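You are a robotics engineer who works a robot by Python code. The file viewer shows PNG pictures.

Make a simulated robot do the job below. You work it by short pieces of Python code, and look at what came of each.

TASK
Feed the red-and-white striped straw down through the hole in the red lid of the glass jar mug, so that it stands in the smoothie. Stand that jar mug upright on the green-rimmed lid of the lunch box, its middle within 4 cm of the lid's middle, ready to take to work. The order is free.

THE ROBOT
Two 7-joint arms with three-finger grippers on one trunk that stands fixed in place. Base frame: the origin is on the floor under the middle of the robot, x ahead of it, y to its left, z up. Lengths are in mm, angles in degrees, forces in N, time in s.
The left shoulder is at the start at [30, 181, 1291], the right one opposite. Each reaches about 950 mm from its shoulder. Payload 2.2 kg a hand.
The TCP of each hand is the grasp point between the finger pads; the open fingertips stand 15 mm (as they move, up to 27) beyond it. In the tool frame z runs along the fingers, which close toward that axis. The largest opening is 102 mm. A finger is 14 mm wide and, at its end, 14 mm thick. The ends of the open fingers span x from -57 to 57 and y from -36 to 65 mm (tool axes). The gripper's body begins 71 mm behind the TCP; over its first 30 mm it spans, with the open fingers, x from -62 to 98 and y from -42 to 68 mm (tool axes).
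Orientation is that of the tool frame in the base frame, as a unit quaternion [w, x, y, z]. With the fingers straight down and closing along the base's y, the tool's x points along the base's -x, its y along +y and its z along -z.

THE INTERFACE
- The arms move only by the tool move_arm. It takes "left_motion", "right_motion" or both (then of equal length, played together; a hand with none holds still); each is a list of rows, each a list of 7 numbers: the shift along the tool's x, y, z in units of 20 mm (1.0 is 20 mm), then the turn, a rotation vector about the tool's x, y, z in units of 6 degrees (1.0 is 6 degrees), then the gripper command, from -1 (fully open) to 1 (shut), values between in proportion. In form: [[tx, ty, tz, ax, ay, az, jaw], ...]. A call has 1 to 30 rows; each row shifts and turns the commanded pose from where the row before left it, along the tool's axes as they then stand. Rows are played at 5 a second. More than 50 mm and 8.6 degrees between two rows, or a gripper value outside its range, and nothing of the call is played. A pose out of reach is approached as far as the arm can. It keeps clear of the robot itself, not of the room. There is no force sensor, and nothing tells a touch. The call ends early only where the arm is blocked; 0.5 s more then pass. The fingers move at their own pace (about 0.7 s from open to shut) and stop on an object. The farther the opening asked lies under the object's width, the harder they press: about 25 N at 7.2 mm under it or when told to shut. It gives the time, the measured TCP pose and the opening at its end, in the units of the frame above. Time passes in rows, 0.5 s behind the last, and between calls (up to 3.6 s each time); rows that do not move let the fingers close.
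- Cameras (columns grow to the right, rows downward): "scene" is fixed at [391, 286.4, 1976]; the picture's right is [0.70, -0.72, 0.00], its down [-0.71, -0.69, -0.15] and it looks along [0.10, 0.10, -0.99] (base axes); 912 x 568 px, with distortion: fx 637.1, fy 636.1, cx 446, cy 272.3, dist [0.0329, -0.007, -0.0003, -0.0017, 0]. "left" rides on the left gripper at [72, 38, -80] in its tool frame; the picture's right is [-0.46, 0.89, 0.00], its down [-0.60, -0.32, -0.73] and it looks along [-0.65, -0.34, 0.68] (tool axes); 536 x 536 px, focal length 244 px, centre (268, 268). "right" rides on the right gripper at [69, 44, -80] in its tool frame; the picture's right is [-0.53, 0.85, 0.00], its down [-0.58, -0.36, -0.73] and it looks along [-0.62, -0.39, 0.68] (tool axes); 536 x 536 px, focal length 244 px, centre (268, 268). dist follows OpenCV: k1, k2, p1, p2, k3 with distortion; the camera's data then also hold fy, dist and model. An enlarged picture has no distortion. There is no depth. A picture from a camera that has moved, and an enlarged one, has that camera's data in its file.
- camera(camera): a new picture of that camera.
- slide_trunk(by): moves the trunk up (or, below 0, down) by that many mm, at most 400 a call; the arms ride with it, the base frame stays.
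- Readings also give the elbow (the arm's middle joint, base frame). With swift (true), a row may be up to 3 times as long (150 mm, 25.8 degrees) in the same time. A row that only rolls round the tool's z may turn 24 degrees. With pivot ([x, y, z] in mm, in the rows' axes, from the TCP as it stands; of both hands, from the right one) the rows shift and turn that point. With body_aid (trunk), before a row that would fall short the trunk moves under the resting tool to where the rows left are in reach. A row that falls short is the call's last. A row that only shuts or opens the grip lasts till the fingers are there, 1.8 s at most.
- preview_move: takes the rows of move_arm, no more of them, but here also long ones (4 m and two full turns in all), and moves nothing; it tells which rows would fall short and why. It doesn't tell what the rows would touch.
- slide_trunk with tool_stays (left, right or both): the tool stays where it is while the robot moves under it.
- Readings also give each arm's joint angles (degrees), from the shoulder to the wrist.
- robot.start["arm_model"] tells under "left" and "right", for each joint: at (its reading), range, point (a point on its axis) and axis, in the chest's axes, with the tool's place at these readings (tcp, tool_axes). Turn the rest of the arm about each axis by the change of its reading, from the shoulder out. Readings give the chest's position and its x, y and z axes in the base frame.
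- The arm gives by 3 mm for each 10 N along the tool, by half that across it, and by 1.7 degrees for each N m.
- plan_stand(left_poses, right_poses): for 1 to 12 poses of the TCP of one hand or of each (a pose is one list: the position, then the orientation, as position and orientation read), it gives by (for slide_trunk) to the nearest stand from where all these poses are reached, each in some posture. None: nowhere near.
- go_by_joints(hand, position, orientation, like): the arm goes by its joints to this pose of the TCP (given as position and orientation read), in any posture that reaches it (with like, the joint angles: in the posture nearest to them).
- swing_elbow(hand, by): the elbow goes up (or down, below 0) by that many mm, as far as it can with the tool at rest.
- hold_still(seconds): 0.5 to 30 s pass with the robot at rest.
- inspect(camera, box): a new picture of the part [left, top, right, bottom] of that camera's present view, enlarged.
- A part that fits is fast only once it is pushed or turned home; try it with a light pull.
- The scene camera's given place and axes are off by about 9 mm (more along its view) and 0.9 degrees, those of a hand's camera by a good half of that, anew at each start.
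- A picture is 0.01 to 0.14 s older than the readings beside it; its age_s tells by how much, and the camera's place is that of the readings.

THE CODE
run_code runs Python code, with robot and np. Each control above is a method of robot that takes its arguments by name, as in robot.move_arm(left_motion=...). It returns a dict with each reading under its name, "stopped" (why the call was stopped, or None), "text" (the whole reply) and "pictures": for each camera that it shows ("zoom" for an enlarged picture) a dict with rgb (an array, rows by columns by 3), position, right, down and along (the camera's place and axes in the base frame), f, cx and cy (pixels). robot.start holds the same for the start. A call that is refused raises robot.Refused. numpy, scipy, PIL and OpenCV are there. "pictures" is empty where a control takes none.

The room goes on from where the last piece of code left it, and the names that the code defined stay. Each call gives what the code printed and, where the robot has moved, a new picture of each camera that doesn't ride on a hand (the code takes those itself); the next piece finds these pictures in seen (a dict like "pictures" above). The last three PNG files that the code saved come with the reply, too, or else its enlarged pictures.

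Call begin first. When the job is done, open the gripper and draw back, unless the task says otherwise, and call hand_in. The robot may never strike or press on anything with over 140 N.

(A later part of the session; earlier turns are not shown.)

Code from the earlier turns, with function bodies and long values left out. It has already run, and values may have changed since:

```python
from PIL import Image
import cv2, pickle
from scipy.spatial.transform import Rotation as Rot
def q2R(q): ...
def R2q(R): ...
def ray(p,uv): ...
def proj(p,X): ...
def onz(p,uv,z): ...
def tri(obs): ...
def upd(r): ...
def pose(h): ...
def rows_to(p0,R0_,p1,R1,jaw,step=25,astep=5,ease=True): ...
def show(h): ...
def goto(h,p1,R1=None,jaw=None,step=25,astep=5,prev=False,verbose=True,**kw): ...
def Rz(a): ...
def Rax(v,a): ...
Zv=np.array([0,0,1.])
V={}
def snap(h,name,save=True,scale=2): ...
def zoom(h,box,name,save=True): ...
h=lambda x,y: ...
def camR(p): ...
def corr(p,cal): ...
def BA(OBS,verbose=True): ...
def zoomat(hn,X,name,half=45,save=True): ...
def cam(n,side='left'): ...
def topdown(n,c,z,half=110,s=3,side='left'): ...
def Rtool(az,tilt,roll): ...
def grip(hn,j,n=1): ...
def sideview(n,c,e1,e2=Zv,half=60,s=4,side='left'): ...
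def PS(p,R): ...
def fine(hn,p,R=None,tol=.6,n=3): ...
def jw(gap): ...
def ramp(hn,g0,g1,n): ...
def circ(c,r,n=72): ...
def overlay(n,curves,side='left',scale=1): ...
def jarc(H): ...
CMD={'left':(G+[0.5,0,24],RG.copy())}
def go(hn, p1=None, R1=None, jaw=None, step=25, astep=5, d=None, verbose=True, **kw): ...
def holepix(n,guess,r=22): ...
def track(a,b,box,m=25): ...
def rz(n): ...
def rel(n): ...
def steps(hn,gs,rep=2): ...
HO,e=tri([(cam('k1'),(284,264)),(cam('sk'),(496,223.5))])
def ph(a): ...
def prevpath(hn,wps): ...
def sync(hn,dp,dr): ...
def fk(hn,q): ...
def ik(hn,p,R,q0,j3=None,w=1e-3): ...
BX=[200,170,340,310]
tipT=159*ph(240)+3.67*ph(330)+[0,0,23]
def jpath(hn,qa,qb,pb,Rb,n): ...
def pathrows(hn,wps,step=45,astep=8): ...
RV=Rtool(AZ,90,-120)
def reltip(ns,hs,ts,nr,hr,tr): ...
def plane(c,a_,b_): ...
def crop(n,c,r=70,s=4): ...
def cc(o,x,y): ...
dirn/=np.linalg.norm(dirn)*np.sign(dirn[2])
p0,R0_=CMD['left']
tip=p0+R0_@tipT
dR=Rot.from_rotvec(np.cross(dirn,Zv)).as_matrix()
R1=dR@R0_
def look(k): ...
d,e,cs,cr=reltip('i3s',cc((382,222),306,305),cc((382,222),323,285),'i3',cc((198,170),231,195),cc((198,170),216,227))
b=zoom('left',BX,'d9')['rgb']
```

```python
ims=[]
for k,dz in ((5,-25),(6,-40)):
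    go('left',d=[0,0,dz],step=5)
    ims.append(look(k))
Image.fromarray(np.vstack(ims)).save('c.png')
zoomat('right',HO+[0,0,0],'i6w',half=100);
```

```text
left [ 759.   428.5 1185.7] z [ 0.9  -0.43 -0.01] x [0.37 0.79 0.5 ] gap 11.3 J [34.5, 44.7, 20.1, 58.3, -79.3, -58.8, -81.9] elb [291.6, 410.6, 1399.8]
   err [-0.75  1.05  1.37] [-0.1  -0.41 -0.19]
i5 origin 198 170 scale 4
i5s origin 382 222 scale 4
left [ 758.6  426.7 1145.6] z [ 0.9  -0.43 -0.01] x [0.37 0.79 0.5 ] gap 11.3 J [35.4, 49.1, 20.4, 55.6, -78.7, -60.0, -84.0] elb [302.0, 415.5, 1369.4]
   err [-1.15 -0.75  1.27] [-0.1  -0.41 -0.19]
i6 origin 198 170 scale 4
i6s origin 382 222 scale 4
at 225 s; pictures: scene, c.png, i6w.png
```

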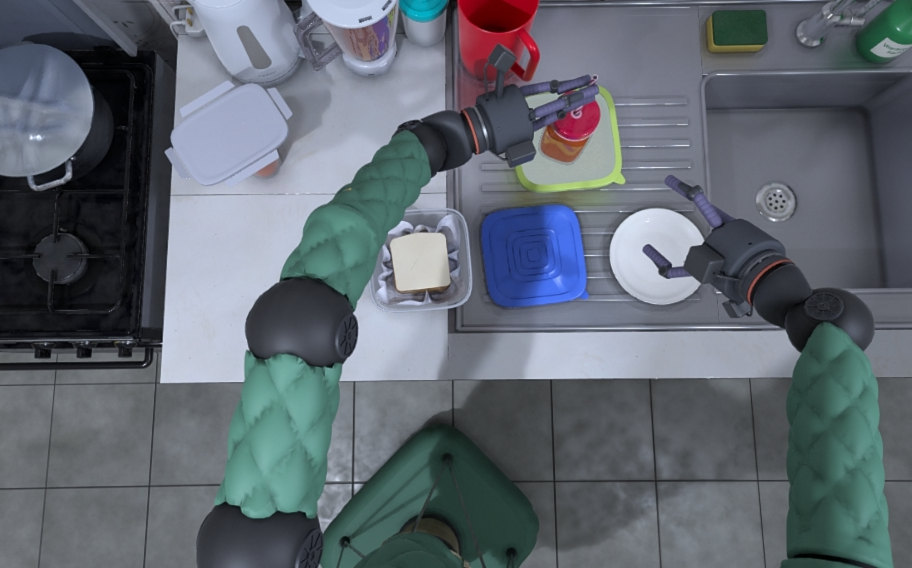

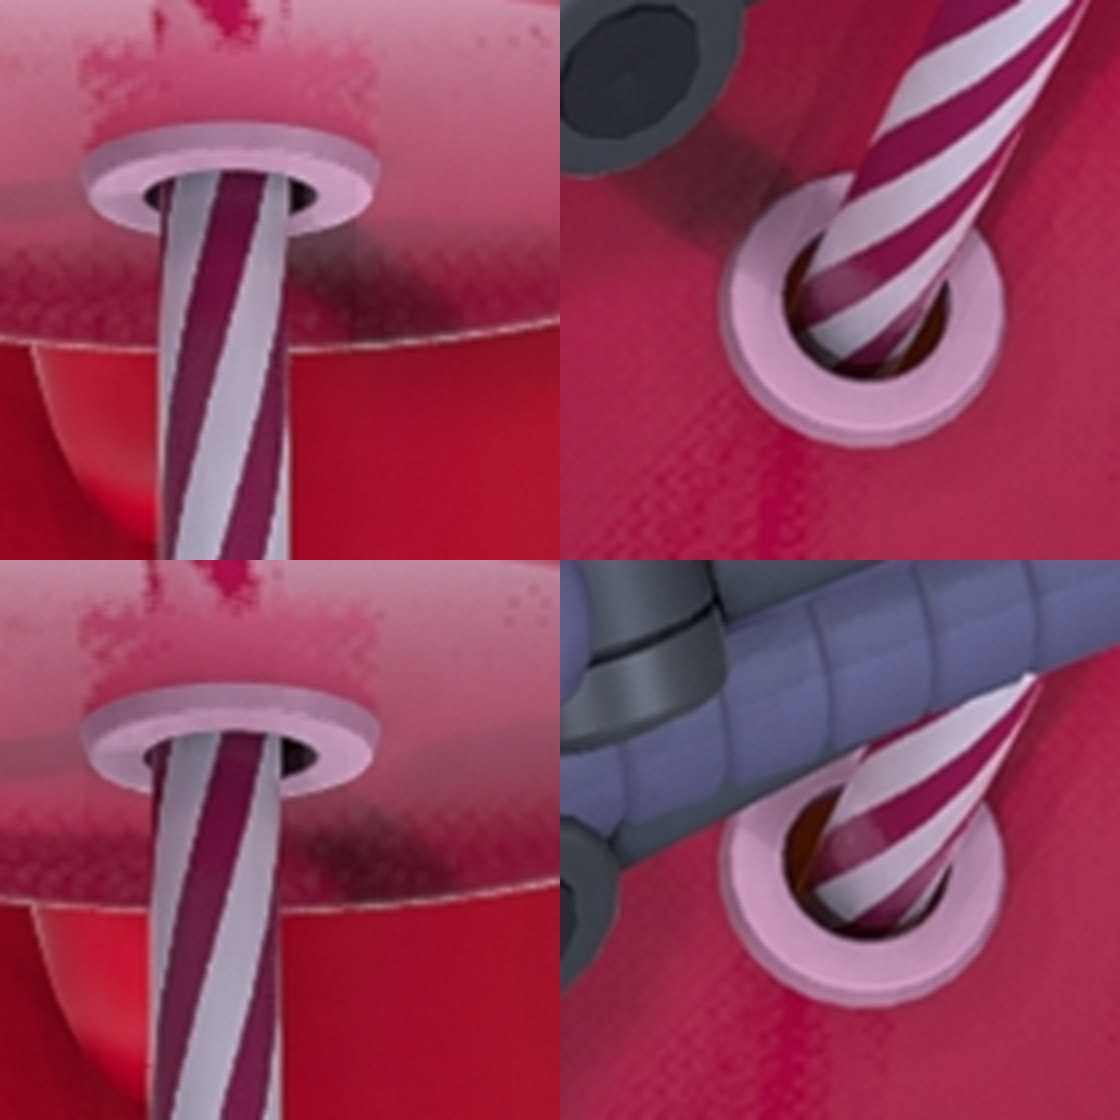

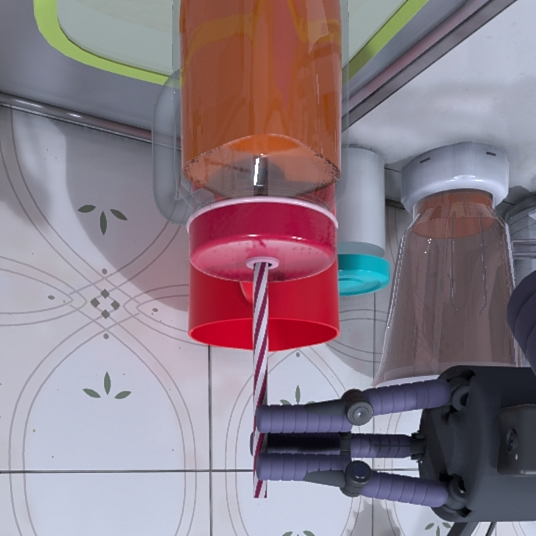

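```python
go('left',d=[-0.5,0.3,-30],step=5)
go('left',d=[0,0,-14],step=4)
Image.fromarray(look(7)).save('c.png')
zoomat('right',HO+[0,0,0],'i7w',half=70);
b=zoom('left',BX,'d10',False)['rgb'];print(track(V['d8']['rgb'],b,(315,50,380,120)))
```

```text
left [ 758.5  427.7 1115.6] z [ 0.91 -0.43 -0.  ] x [0.37 0.78 0.5 ] gap 11.3 J [36.2, 53.1, 20.2, 52.7, -78.7, -60.8, -85.0] elb [306.5, 414.6, 1344.7]
   err [-0.75 -0.05  1.27] [ 0.07 -0.52 -0.16]
left [ 759.3  428.  1101.7] z [ 0.9  -0.43 -0.01] x [0.37 0.79 0.49] gap 11.3 J [36.5, 55.1, 20.1, 51.3, -78.7, -61.1, -85.4] elb [306.4, 414.1, 1333.0]
   err [0.05 0.25 1.37] [-0.12 -0.33 -0.25]
i7 origin 198 170 scale 4
i7s origin 382 222 scale 4
(array([ 0.47, -0.39], dtype=float32), 0.9461919665336609)
at 229 s; pictures: scene, c.png, i7w.png
```

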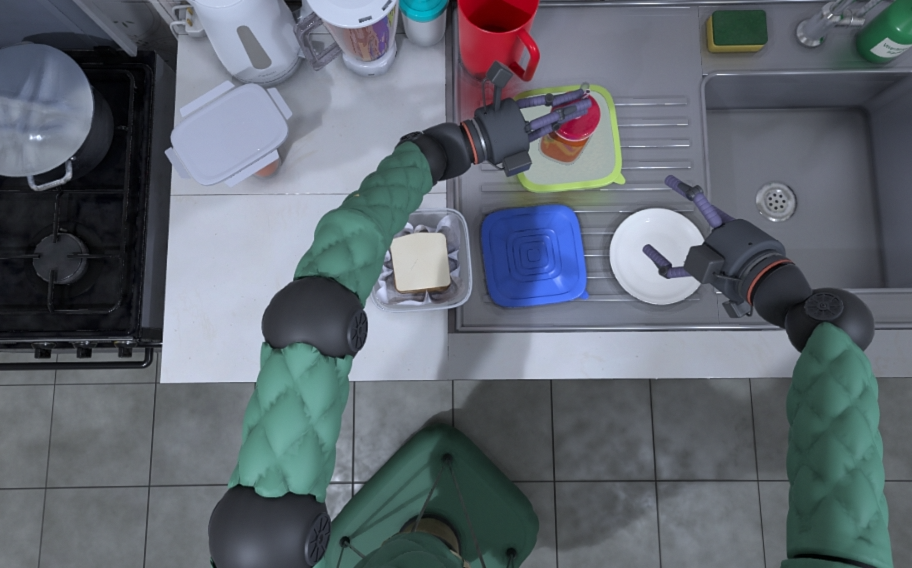

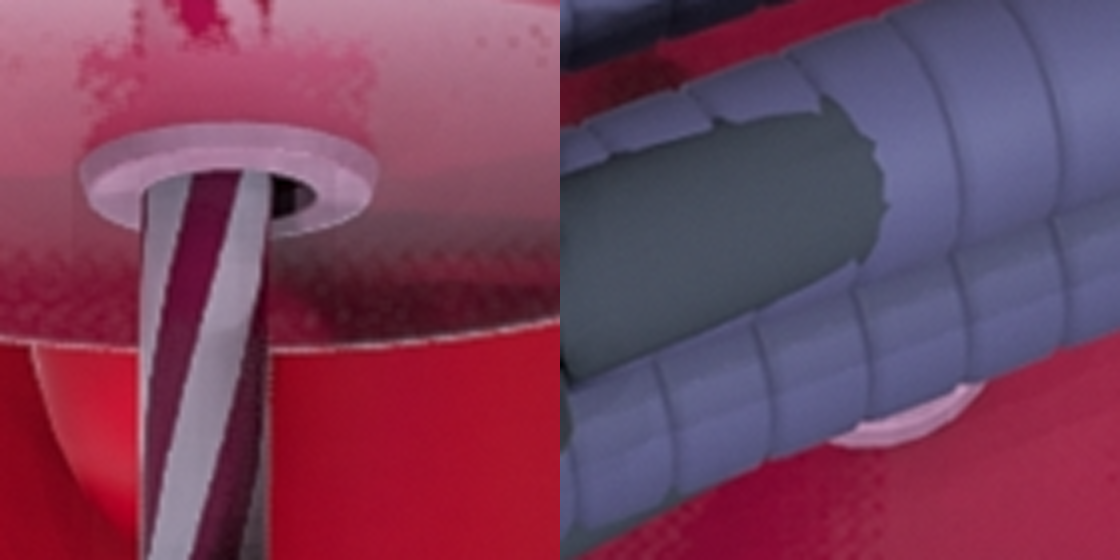

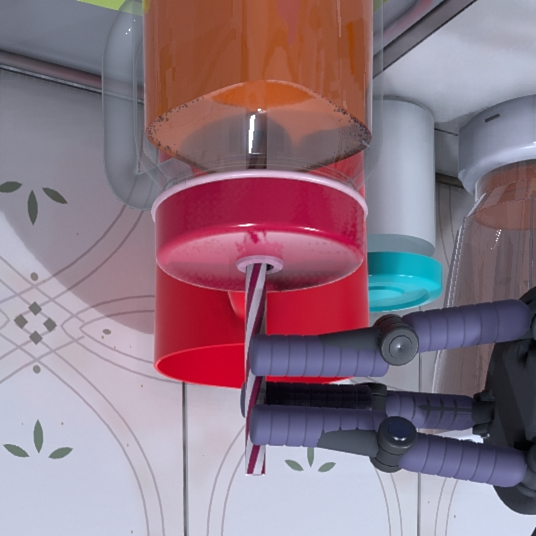

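```python
go('left',d=[-1.2,0.3,-9],step=3)
b=zoom('left',BX,'d10',False)['rgb'];print(track(V['d8']['rgb'],b,(315,50,380,120)))
steps('left',[15,19,24],rep=2)
zoomat('right',HO+[0,0,0],'i8w',half=70)
go('left',d=-RV[:,2]*50+[0,0,4],step=8)
zoomat('right',HO+[0,0,-25],'i9w',half=90);
```

```text
left [ 757.6  427.7 1091.7] z [ 0.91 -0.42 -0.01] x [0.37 0.79 0.49] gap 11.3 J [36.9, 56.1, 20.1, 50.8, -78.7, -61.5, -85.8] elb [308.3, 414.3, 1328.0]
   err [-0.45 -0.35  0.37] [-0.05 -0.2  -0.13]
(array([ 0.42, -0.34], dtype=float32), 0.9286064505577087)
left [ 757.6  427.7 1091.3] z [ 0.9  -0.43 -0.01] x [0.37 0.79 0.49] gap 22.6 J [36.9, 56.1, 20.1, 50.8, -78.7, -61.4, -85.7] elb [308.3, 414.3, 1328.0]
left [ 713.3  449.2 1096.5] z [ 0.9  -0.43 -0.01] x [0.37 0.79 0.49] gap 22.6 J [40.7, 49.8, 23.4, 56.9, -79.8, -64.9, -88.4] elb [282.1, 431.9, 1347.6]
   err [0.57 0.02 1.17] [-0.13 -0.22 -0.19]
at 235 s; pictures: scene, i8w.png, i9w.png
```

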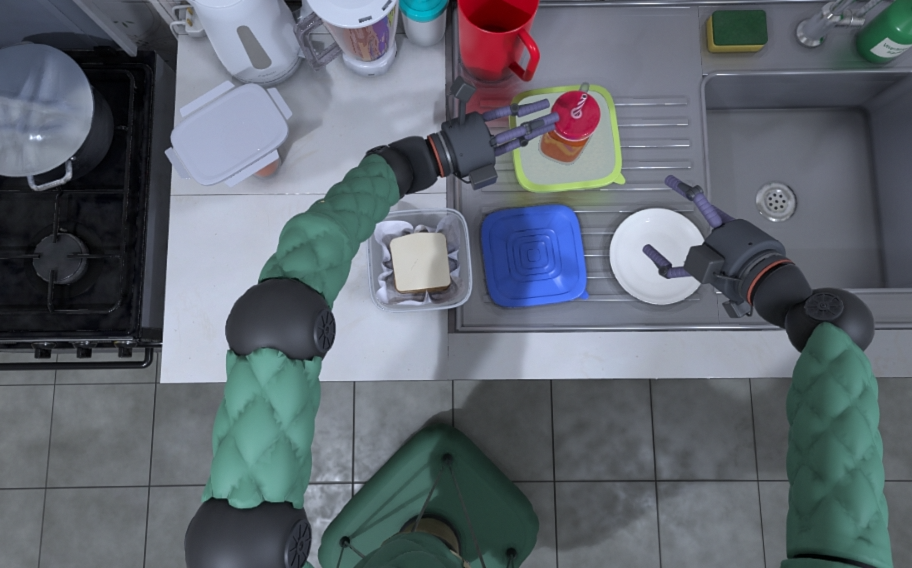

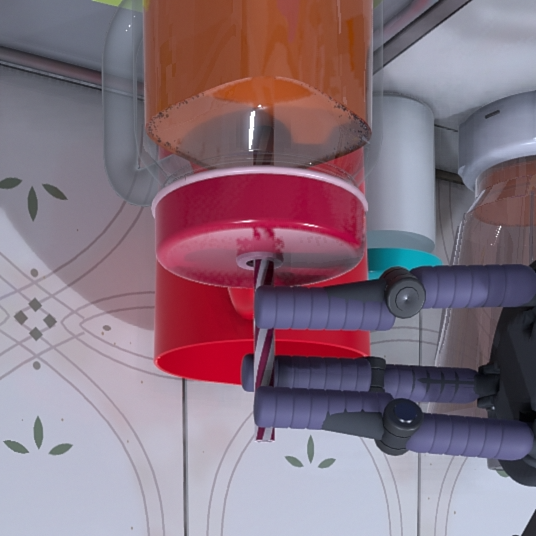

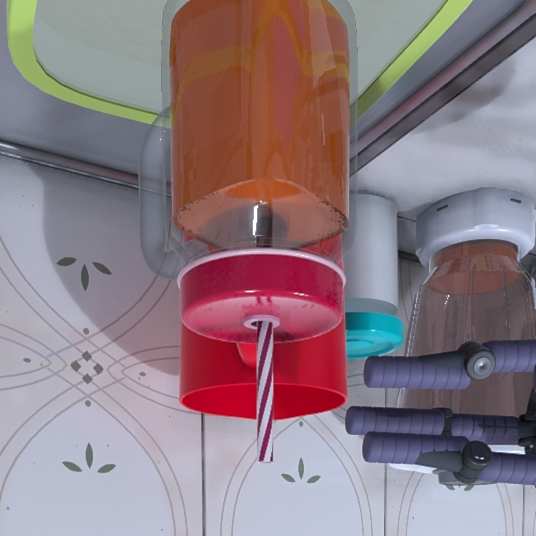

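```python
go('left',d=-RV[:,2]*40+[0,0,60],step=20)
go('left',[600,430,1270],Rtool(0,90,-120),step=22,jaw=-1)
upd(robot.hold_still(seconds=5))
zoomat('right',HO+[0,0,-35],'fin_r',half=100)
goto('right',[600,60,1230],Rtool(60,35,32))
upd(robot.hold_still(seconds=3))
zoom('scene',[480,50,650,210],'fin_s')
f=snap('scene','fin',False)
dif=cv2.absdiff(cv2.GaussianBlur(f['rgb'],(3,3),0),cv2.GaussianBlur(V['s1']['rgb'],(3,3),0))
Image.fromarray(np.clip(dif.astype(int)*3,0,255).astype(np.uint8)).save('dif.png')
print(track(V['sk']['rgb'],V['fin_s']['rgb'],(615,420,690,495)),track(V['sk']['rgb'],V['fin_s']['rgb'],(400,260,560,330)))
show('left');show('right')
cr=cam('i9w','right');o,v=ray(cr,(262,321));cr['position']=HO-v*((HO-o)@v)
o,v=ray(cr,(265,458));t=((HO-o)[:2]@v[:2])/(v[:2]@v[:2]);print('straw above the hole',(o+t*v-HO))
```

```text
left [ 675.3  464.6 1156.1] z [ 0.9  -0.43 -0.01] x [0.37 0.79 0.49] gap 22.6 J [42.7, 37.9, 25.5, 66.0, -81.5, -66.3, -87.4] elb [247.9, 441.0, 1408.5]
   err [-1.18 -1.49  0.77] [-0.13 -0.22 -0.19]
left [ 598.4  431.3 1270.9] z [ 1. -0. -0.] x [0.   0.87 0.5 ] gap 99.7 J [35.3, 4.1, 34.9, 101.0, -42.9, -58.4, -114.2] elb [162.7, 374.6, 1547.4]
   err [-1.6  1.3  0.9] [ 0.02  0.25 -0.05]
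right [ 600.1   58.4 1229. ] z [ 0.28  0.5  -0.82] x [ 0.11 -0.87 -0.48] gap 100.0 J [-17.9, 24.4, 22.0, 84.0, 10.1, 30.7, -85.2] elb [258.0, -205.5, 1572.3]
   err [ 0.1 -1.6 -1. ] [-0.15  0.13  0.14]
(array([0.  , 0.05], dtype=float32), 0.9992635846138) (array([0.01, 0.  ], dtype=float32), 0.9885688424110413)
left [ 598.3  431.1 1270.8] z [ 1. -0. -0.] x [0.   0.87 0.5 ] gap 99.7 J [35.4, 4.2, 34.9, 100.8, -42.9, -58.4, -114.2] elb [161.1, 375.7, 1551.2]
right [ 600.4   58.3 1229.2] z [ 0.28  0.5  -0.82] x [ 0.11 -0.87 -0.48] gap 100.0 J [-17.9, 24.4, 22.0, 83.9, 10.0, 30.8, -85.1] elb [256.1, -206.4, 1571.0]
straw above the hole [-1.35  0.37 59.52]
at 249 s; pictures: scene, fin_r.png, fin_s.png, dif.png
```

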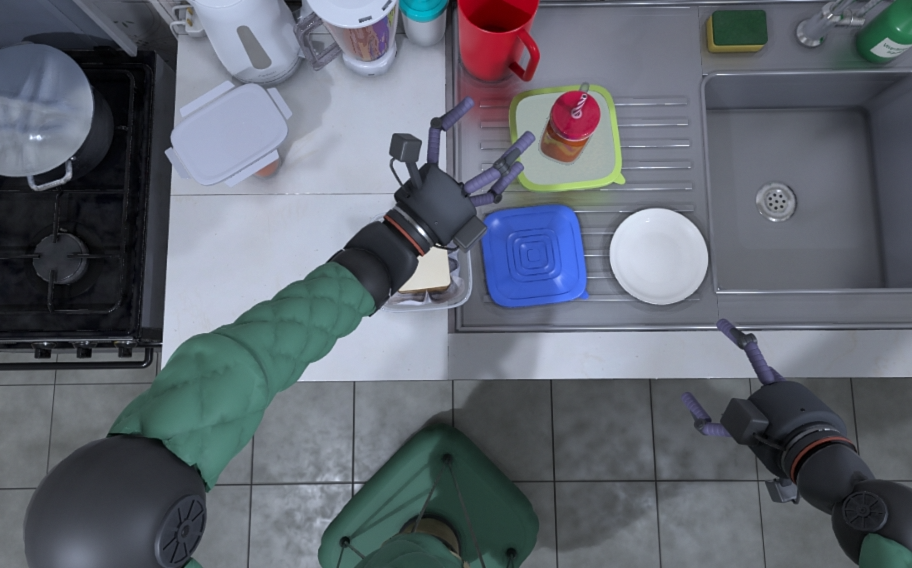

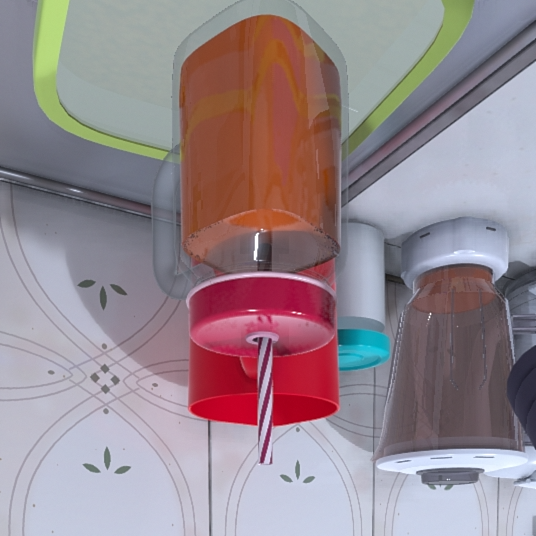

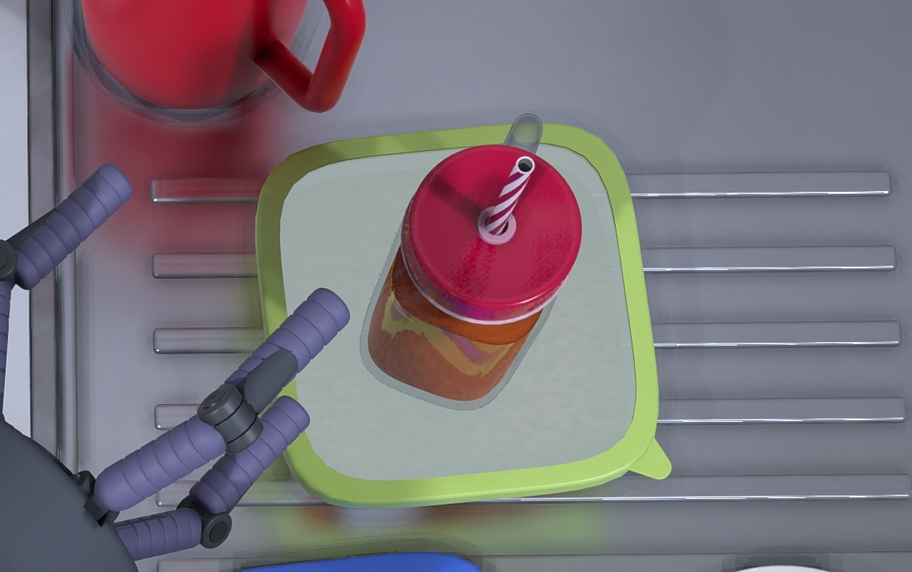

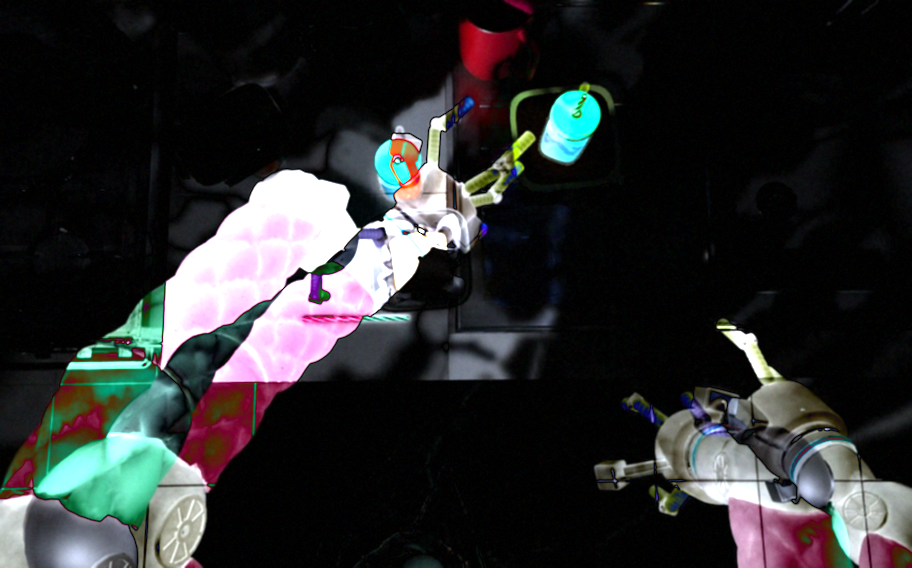

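Request:
hand_in()

```text
Handed in.
```

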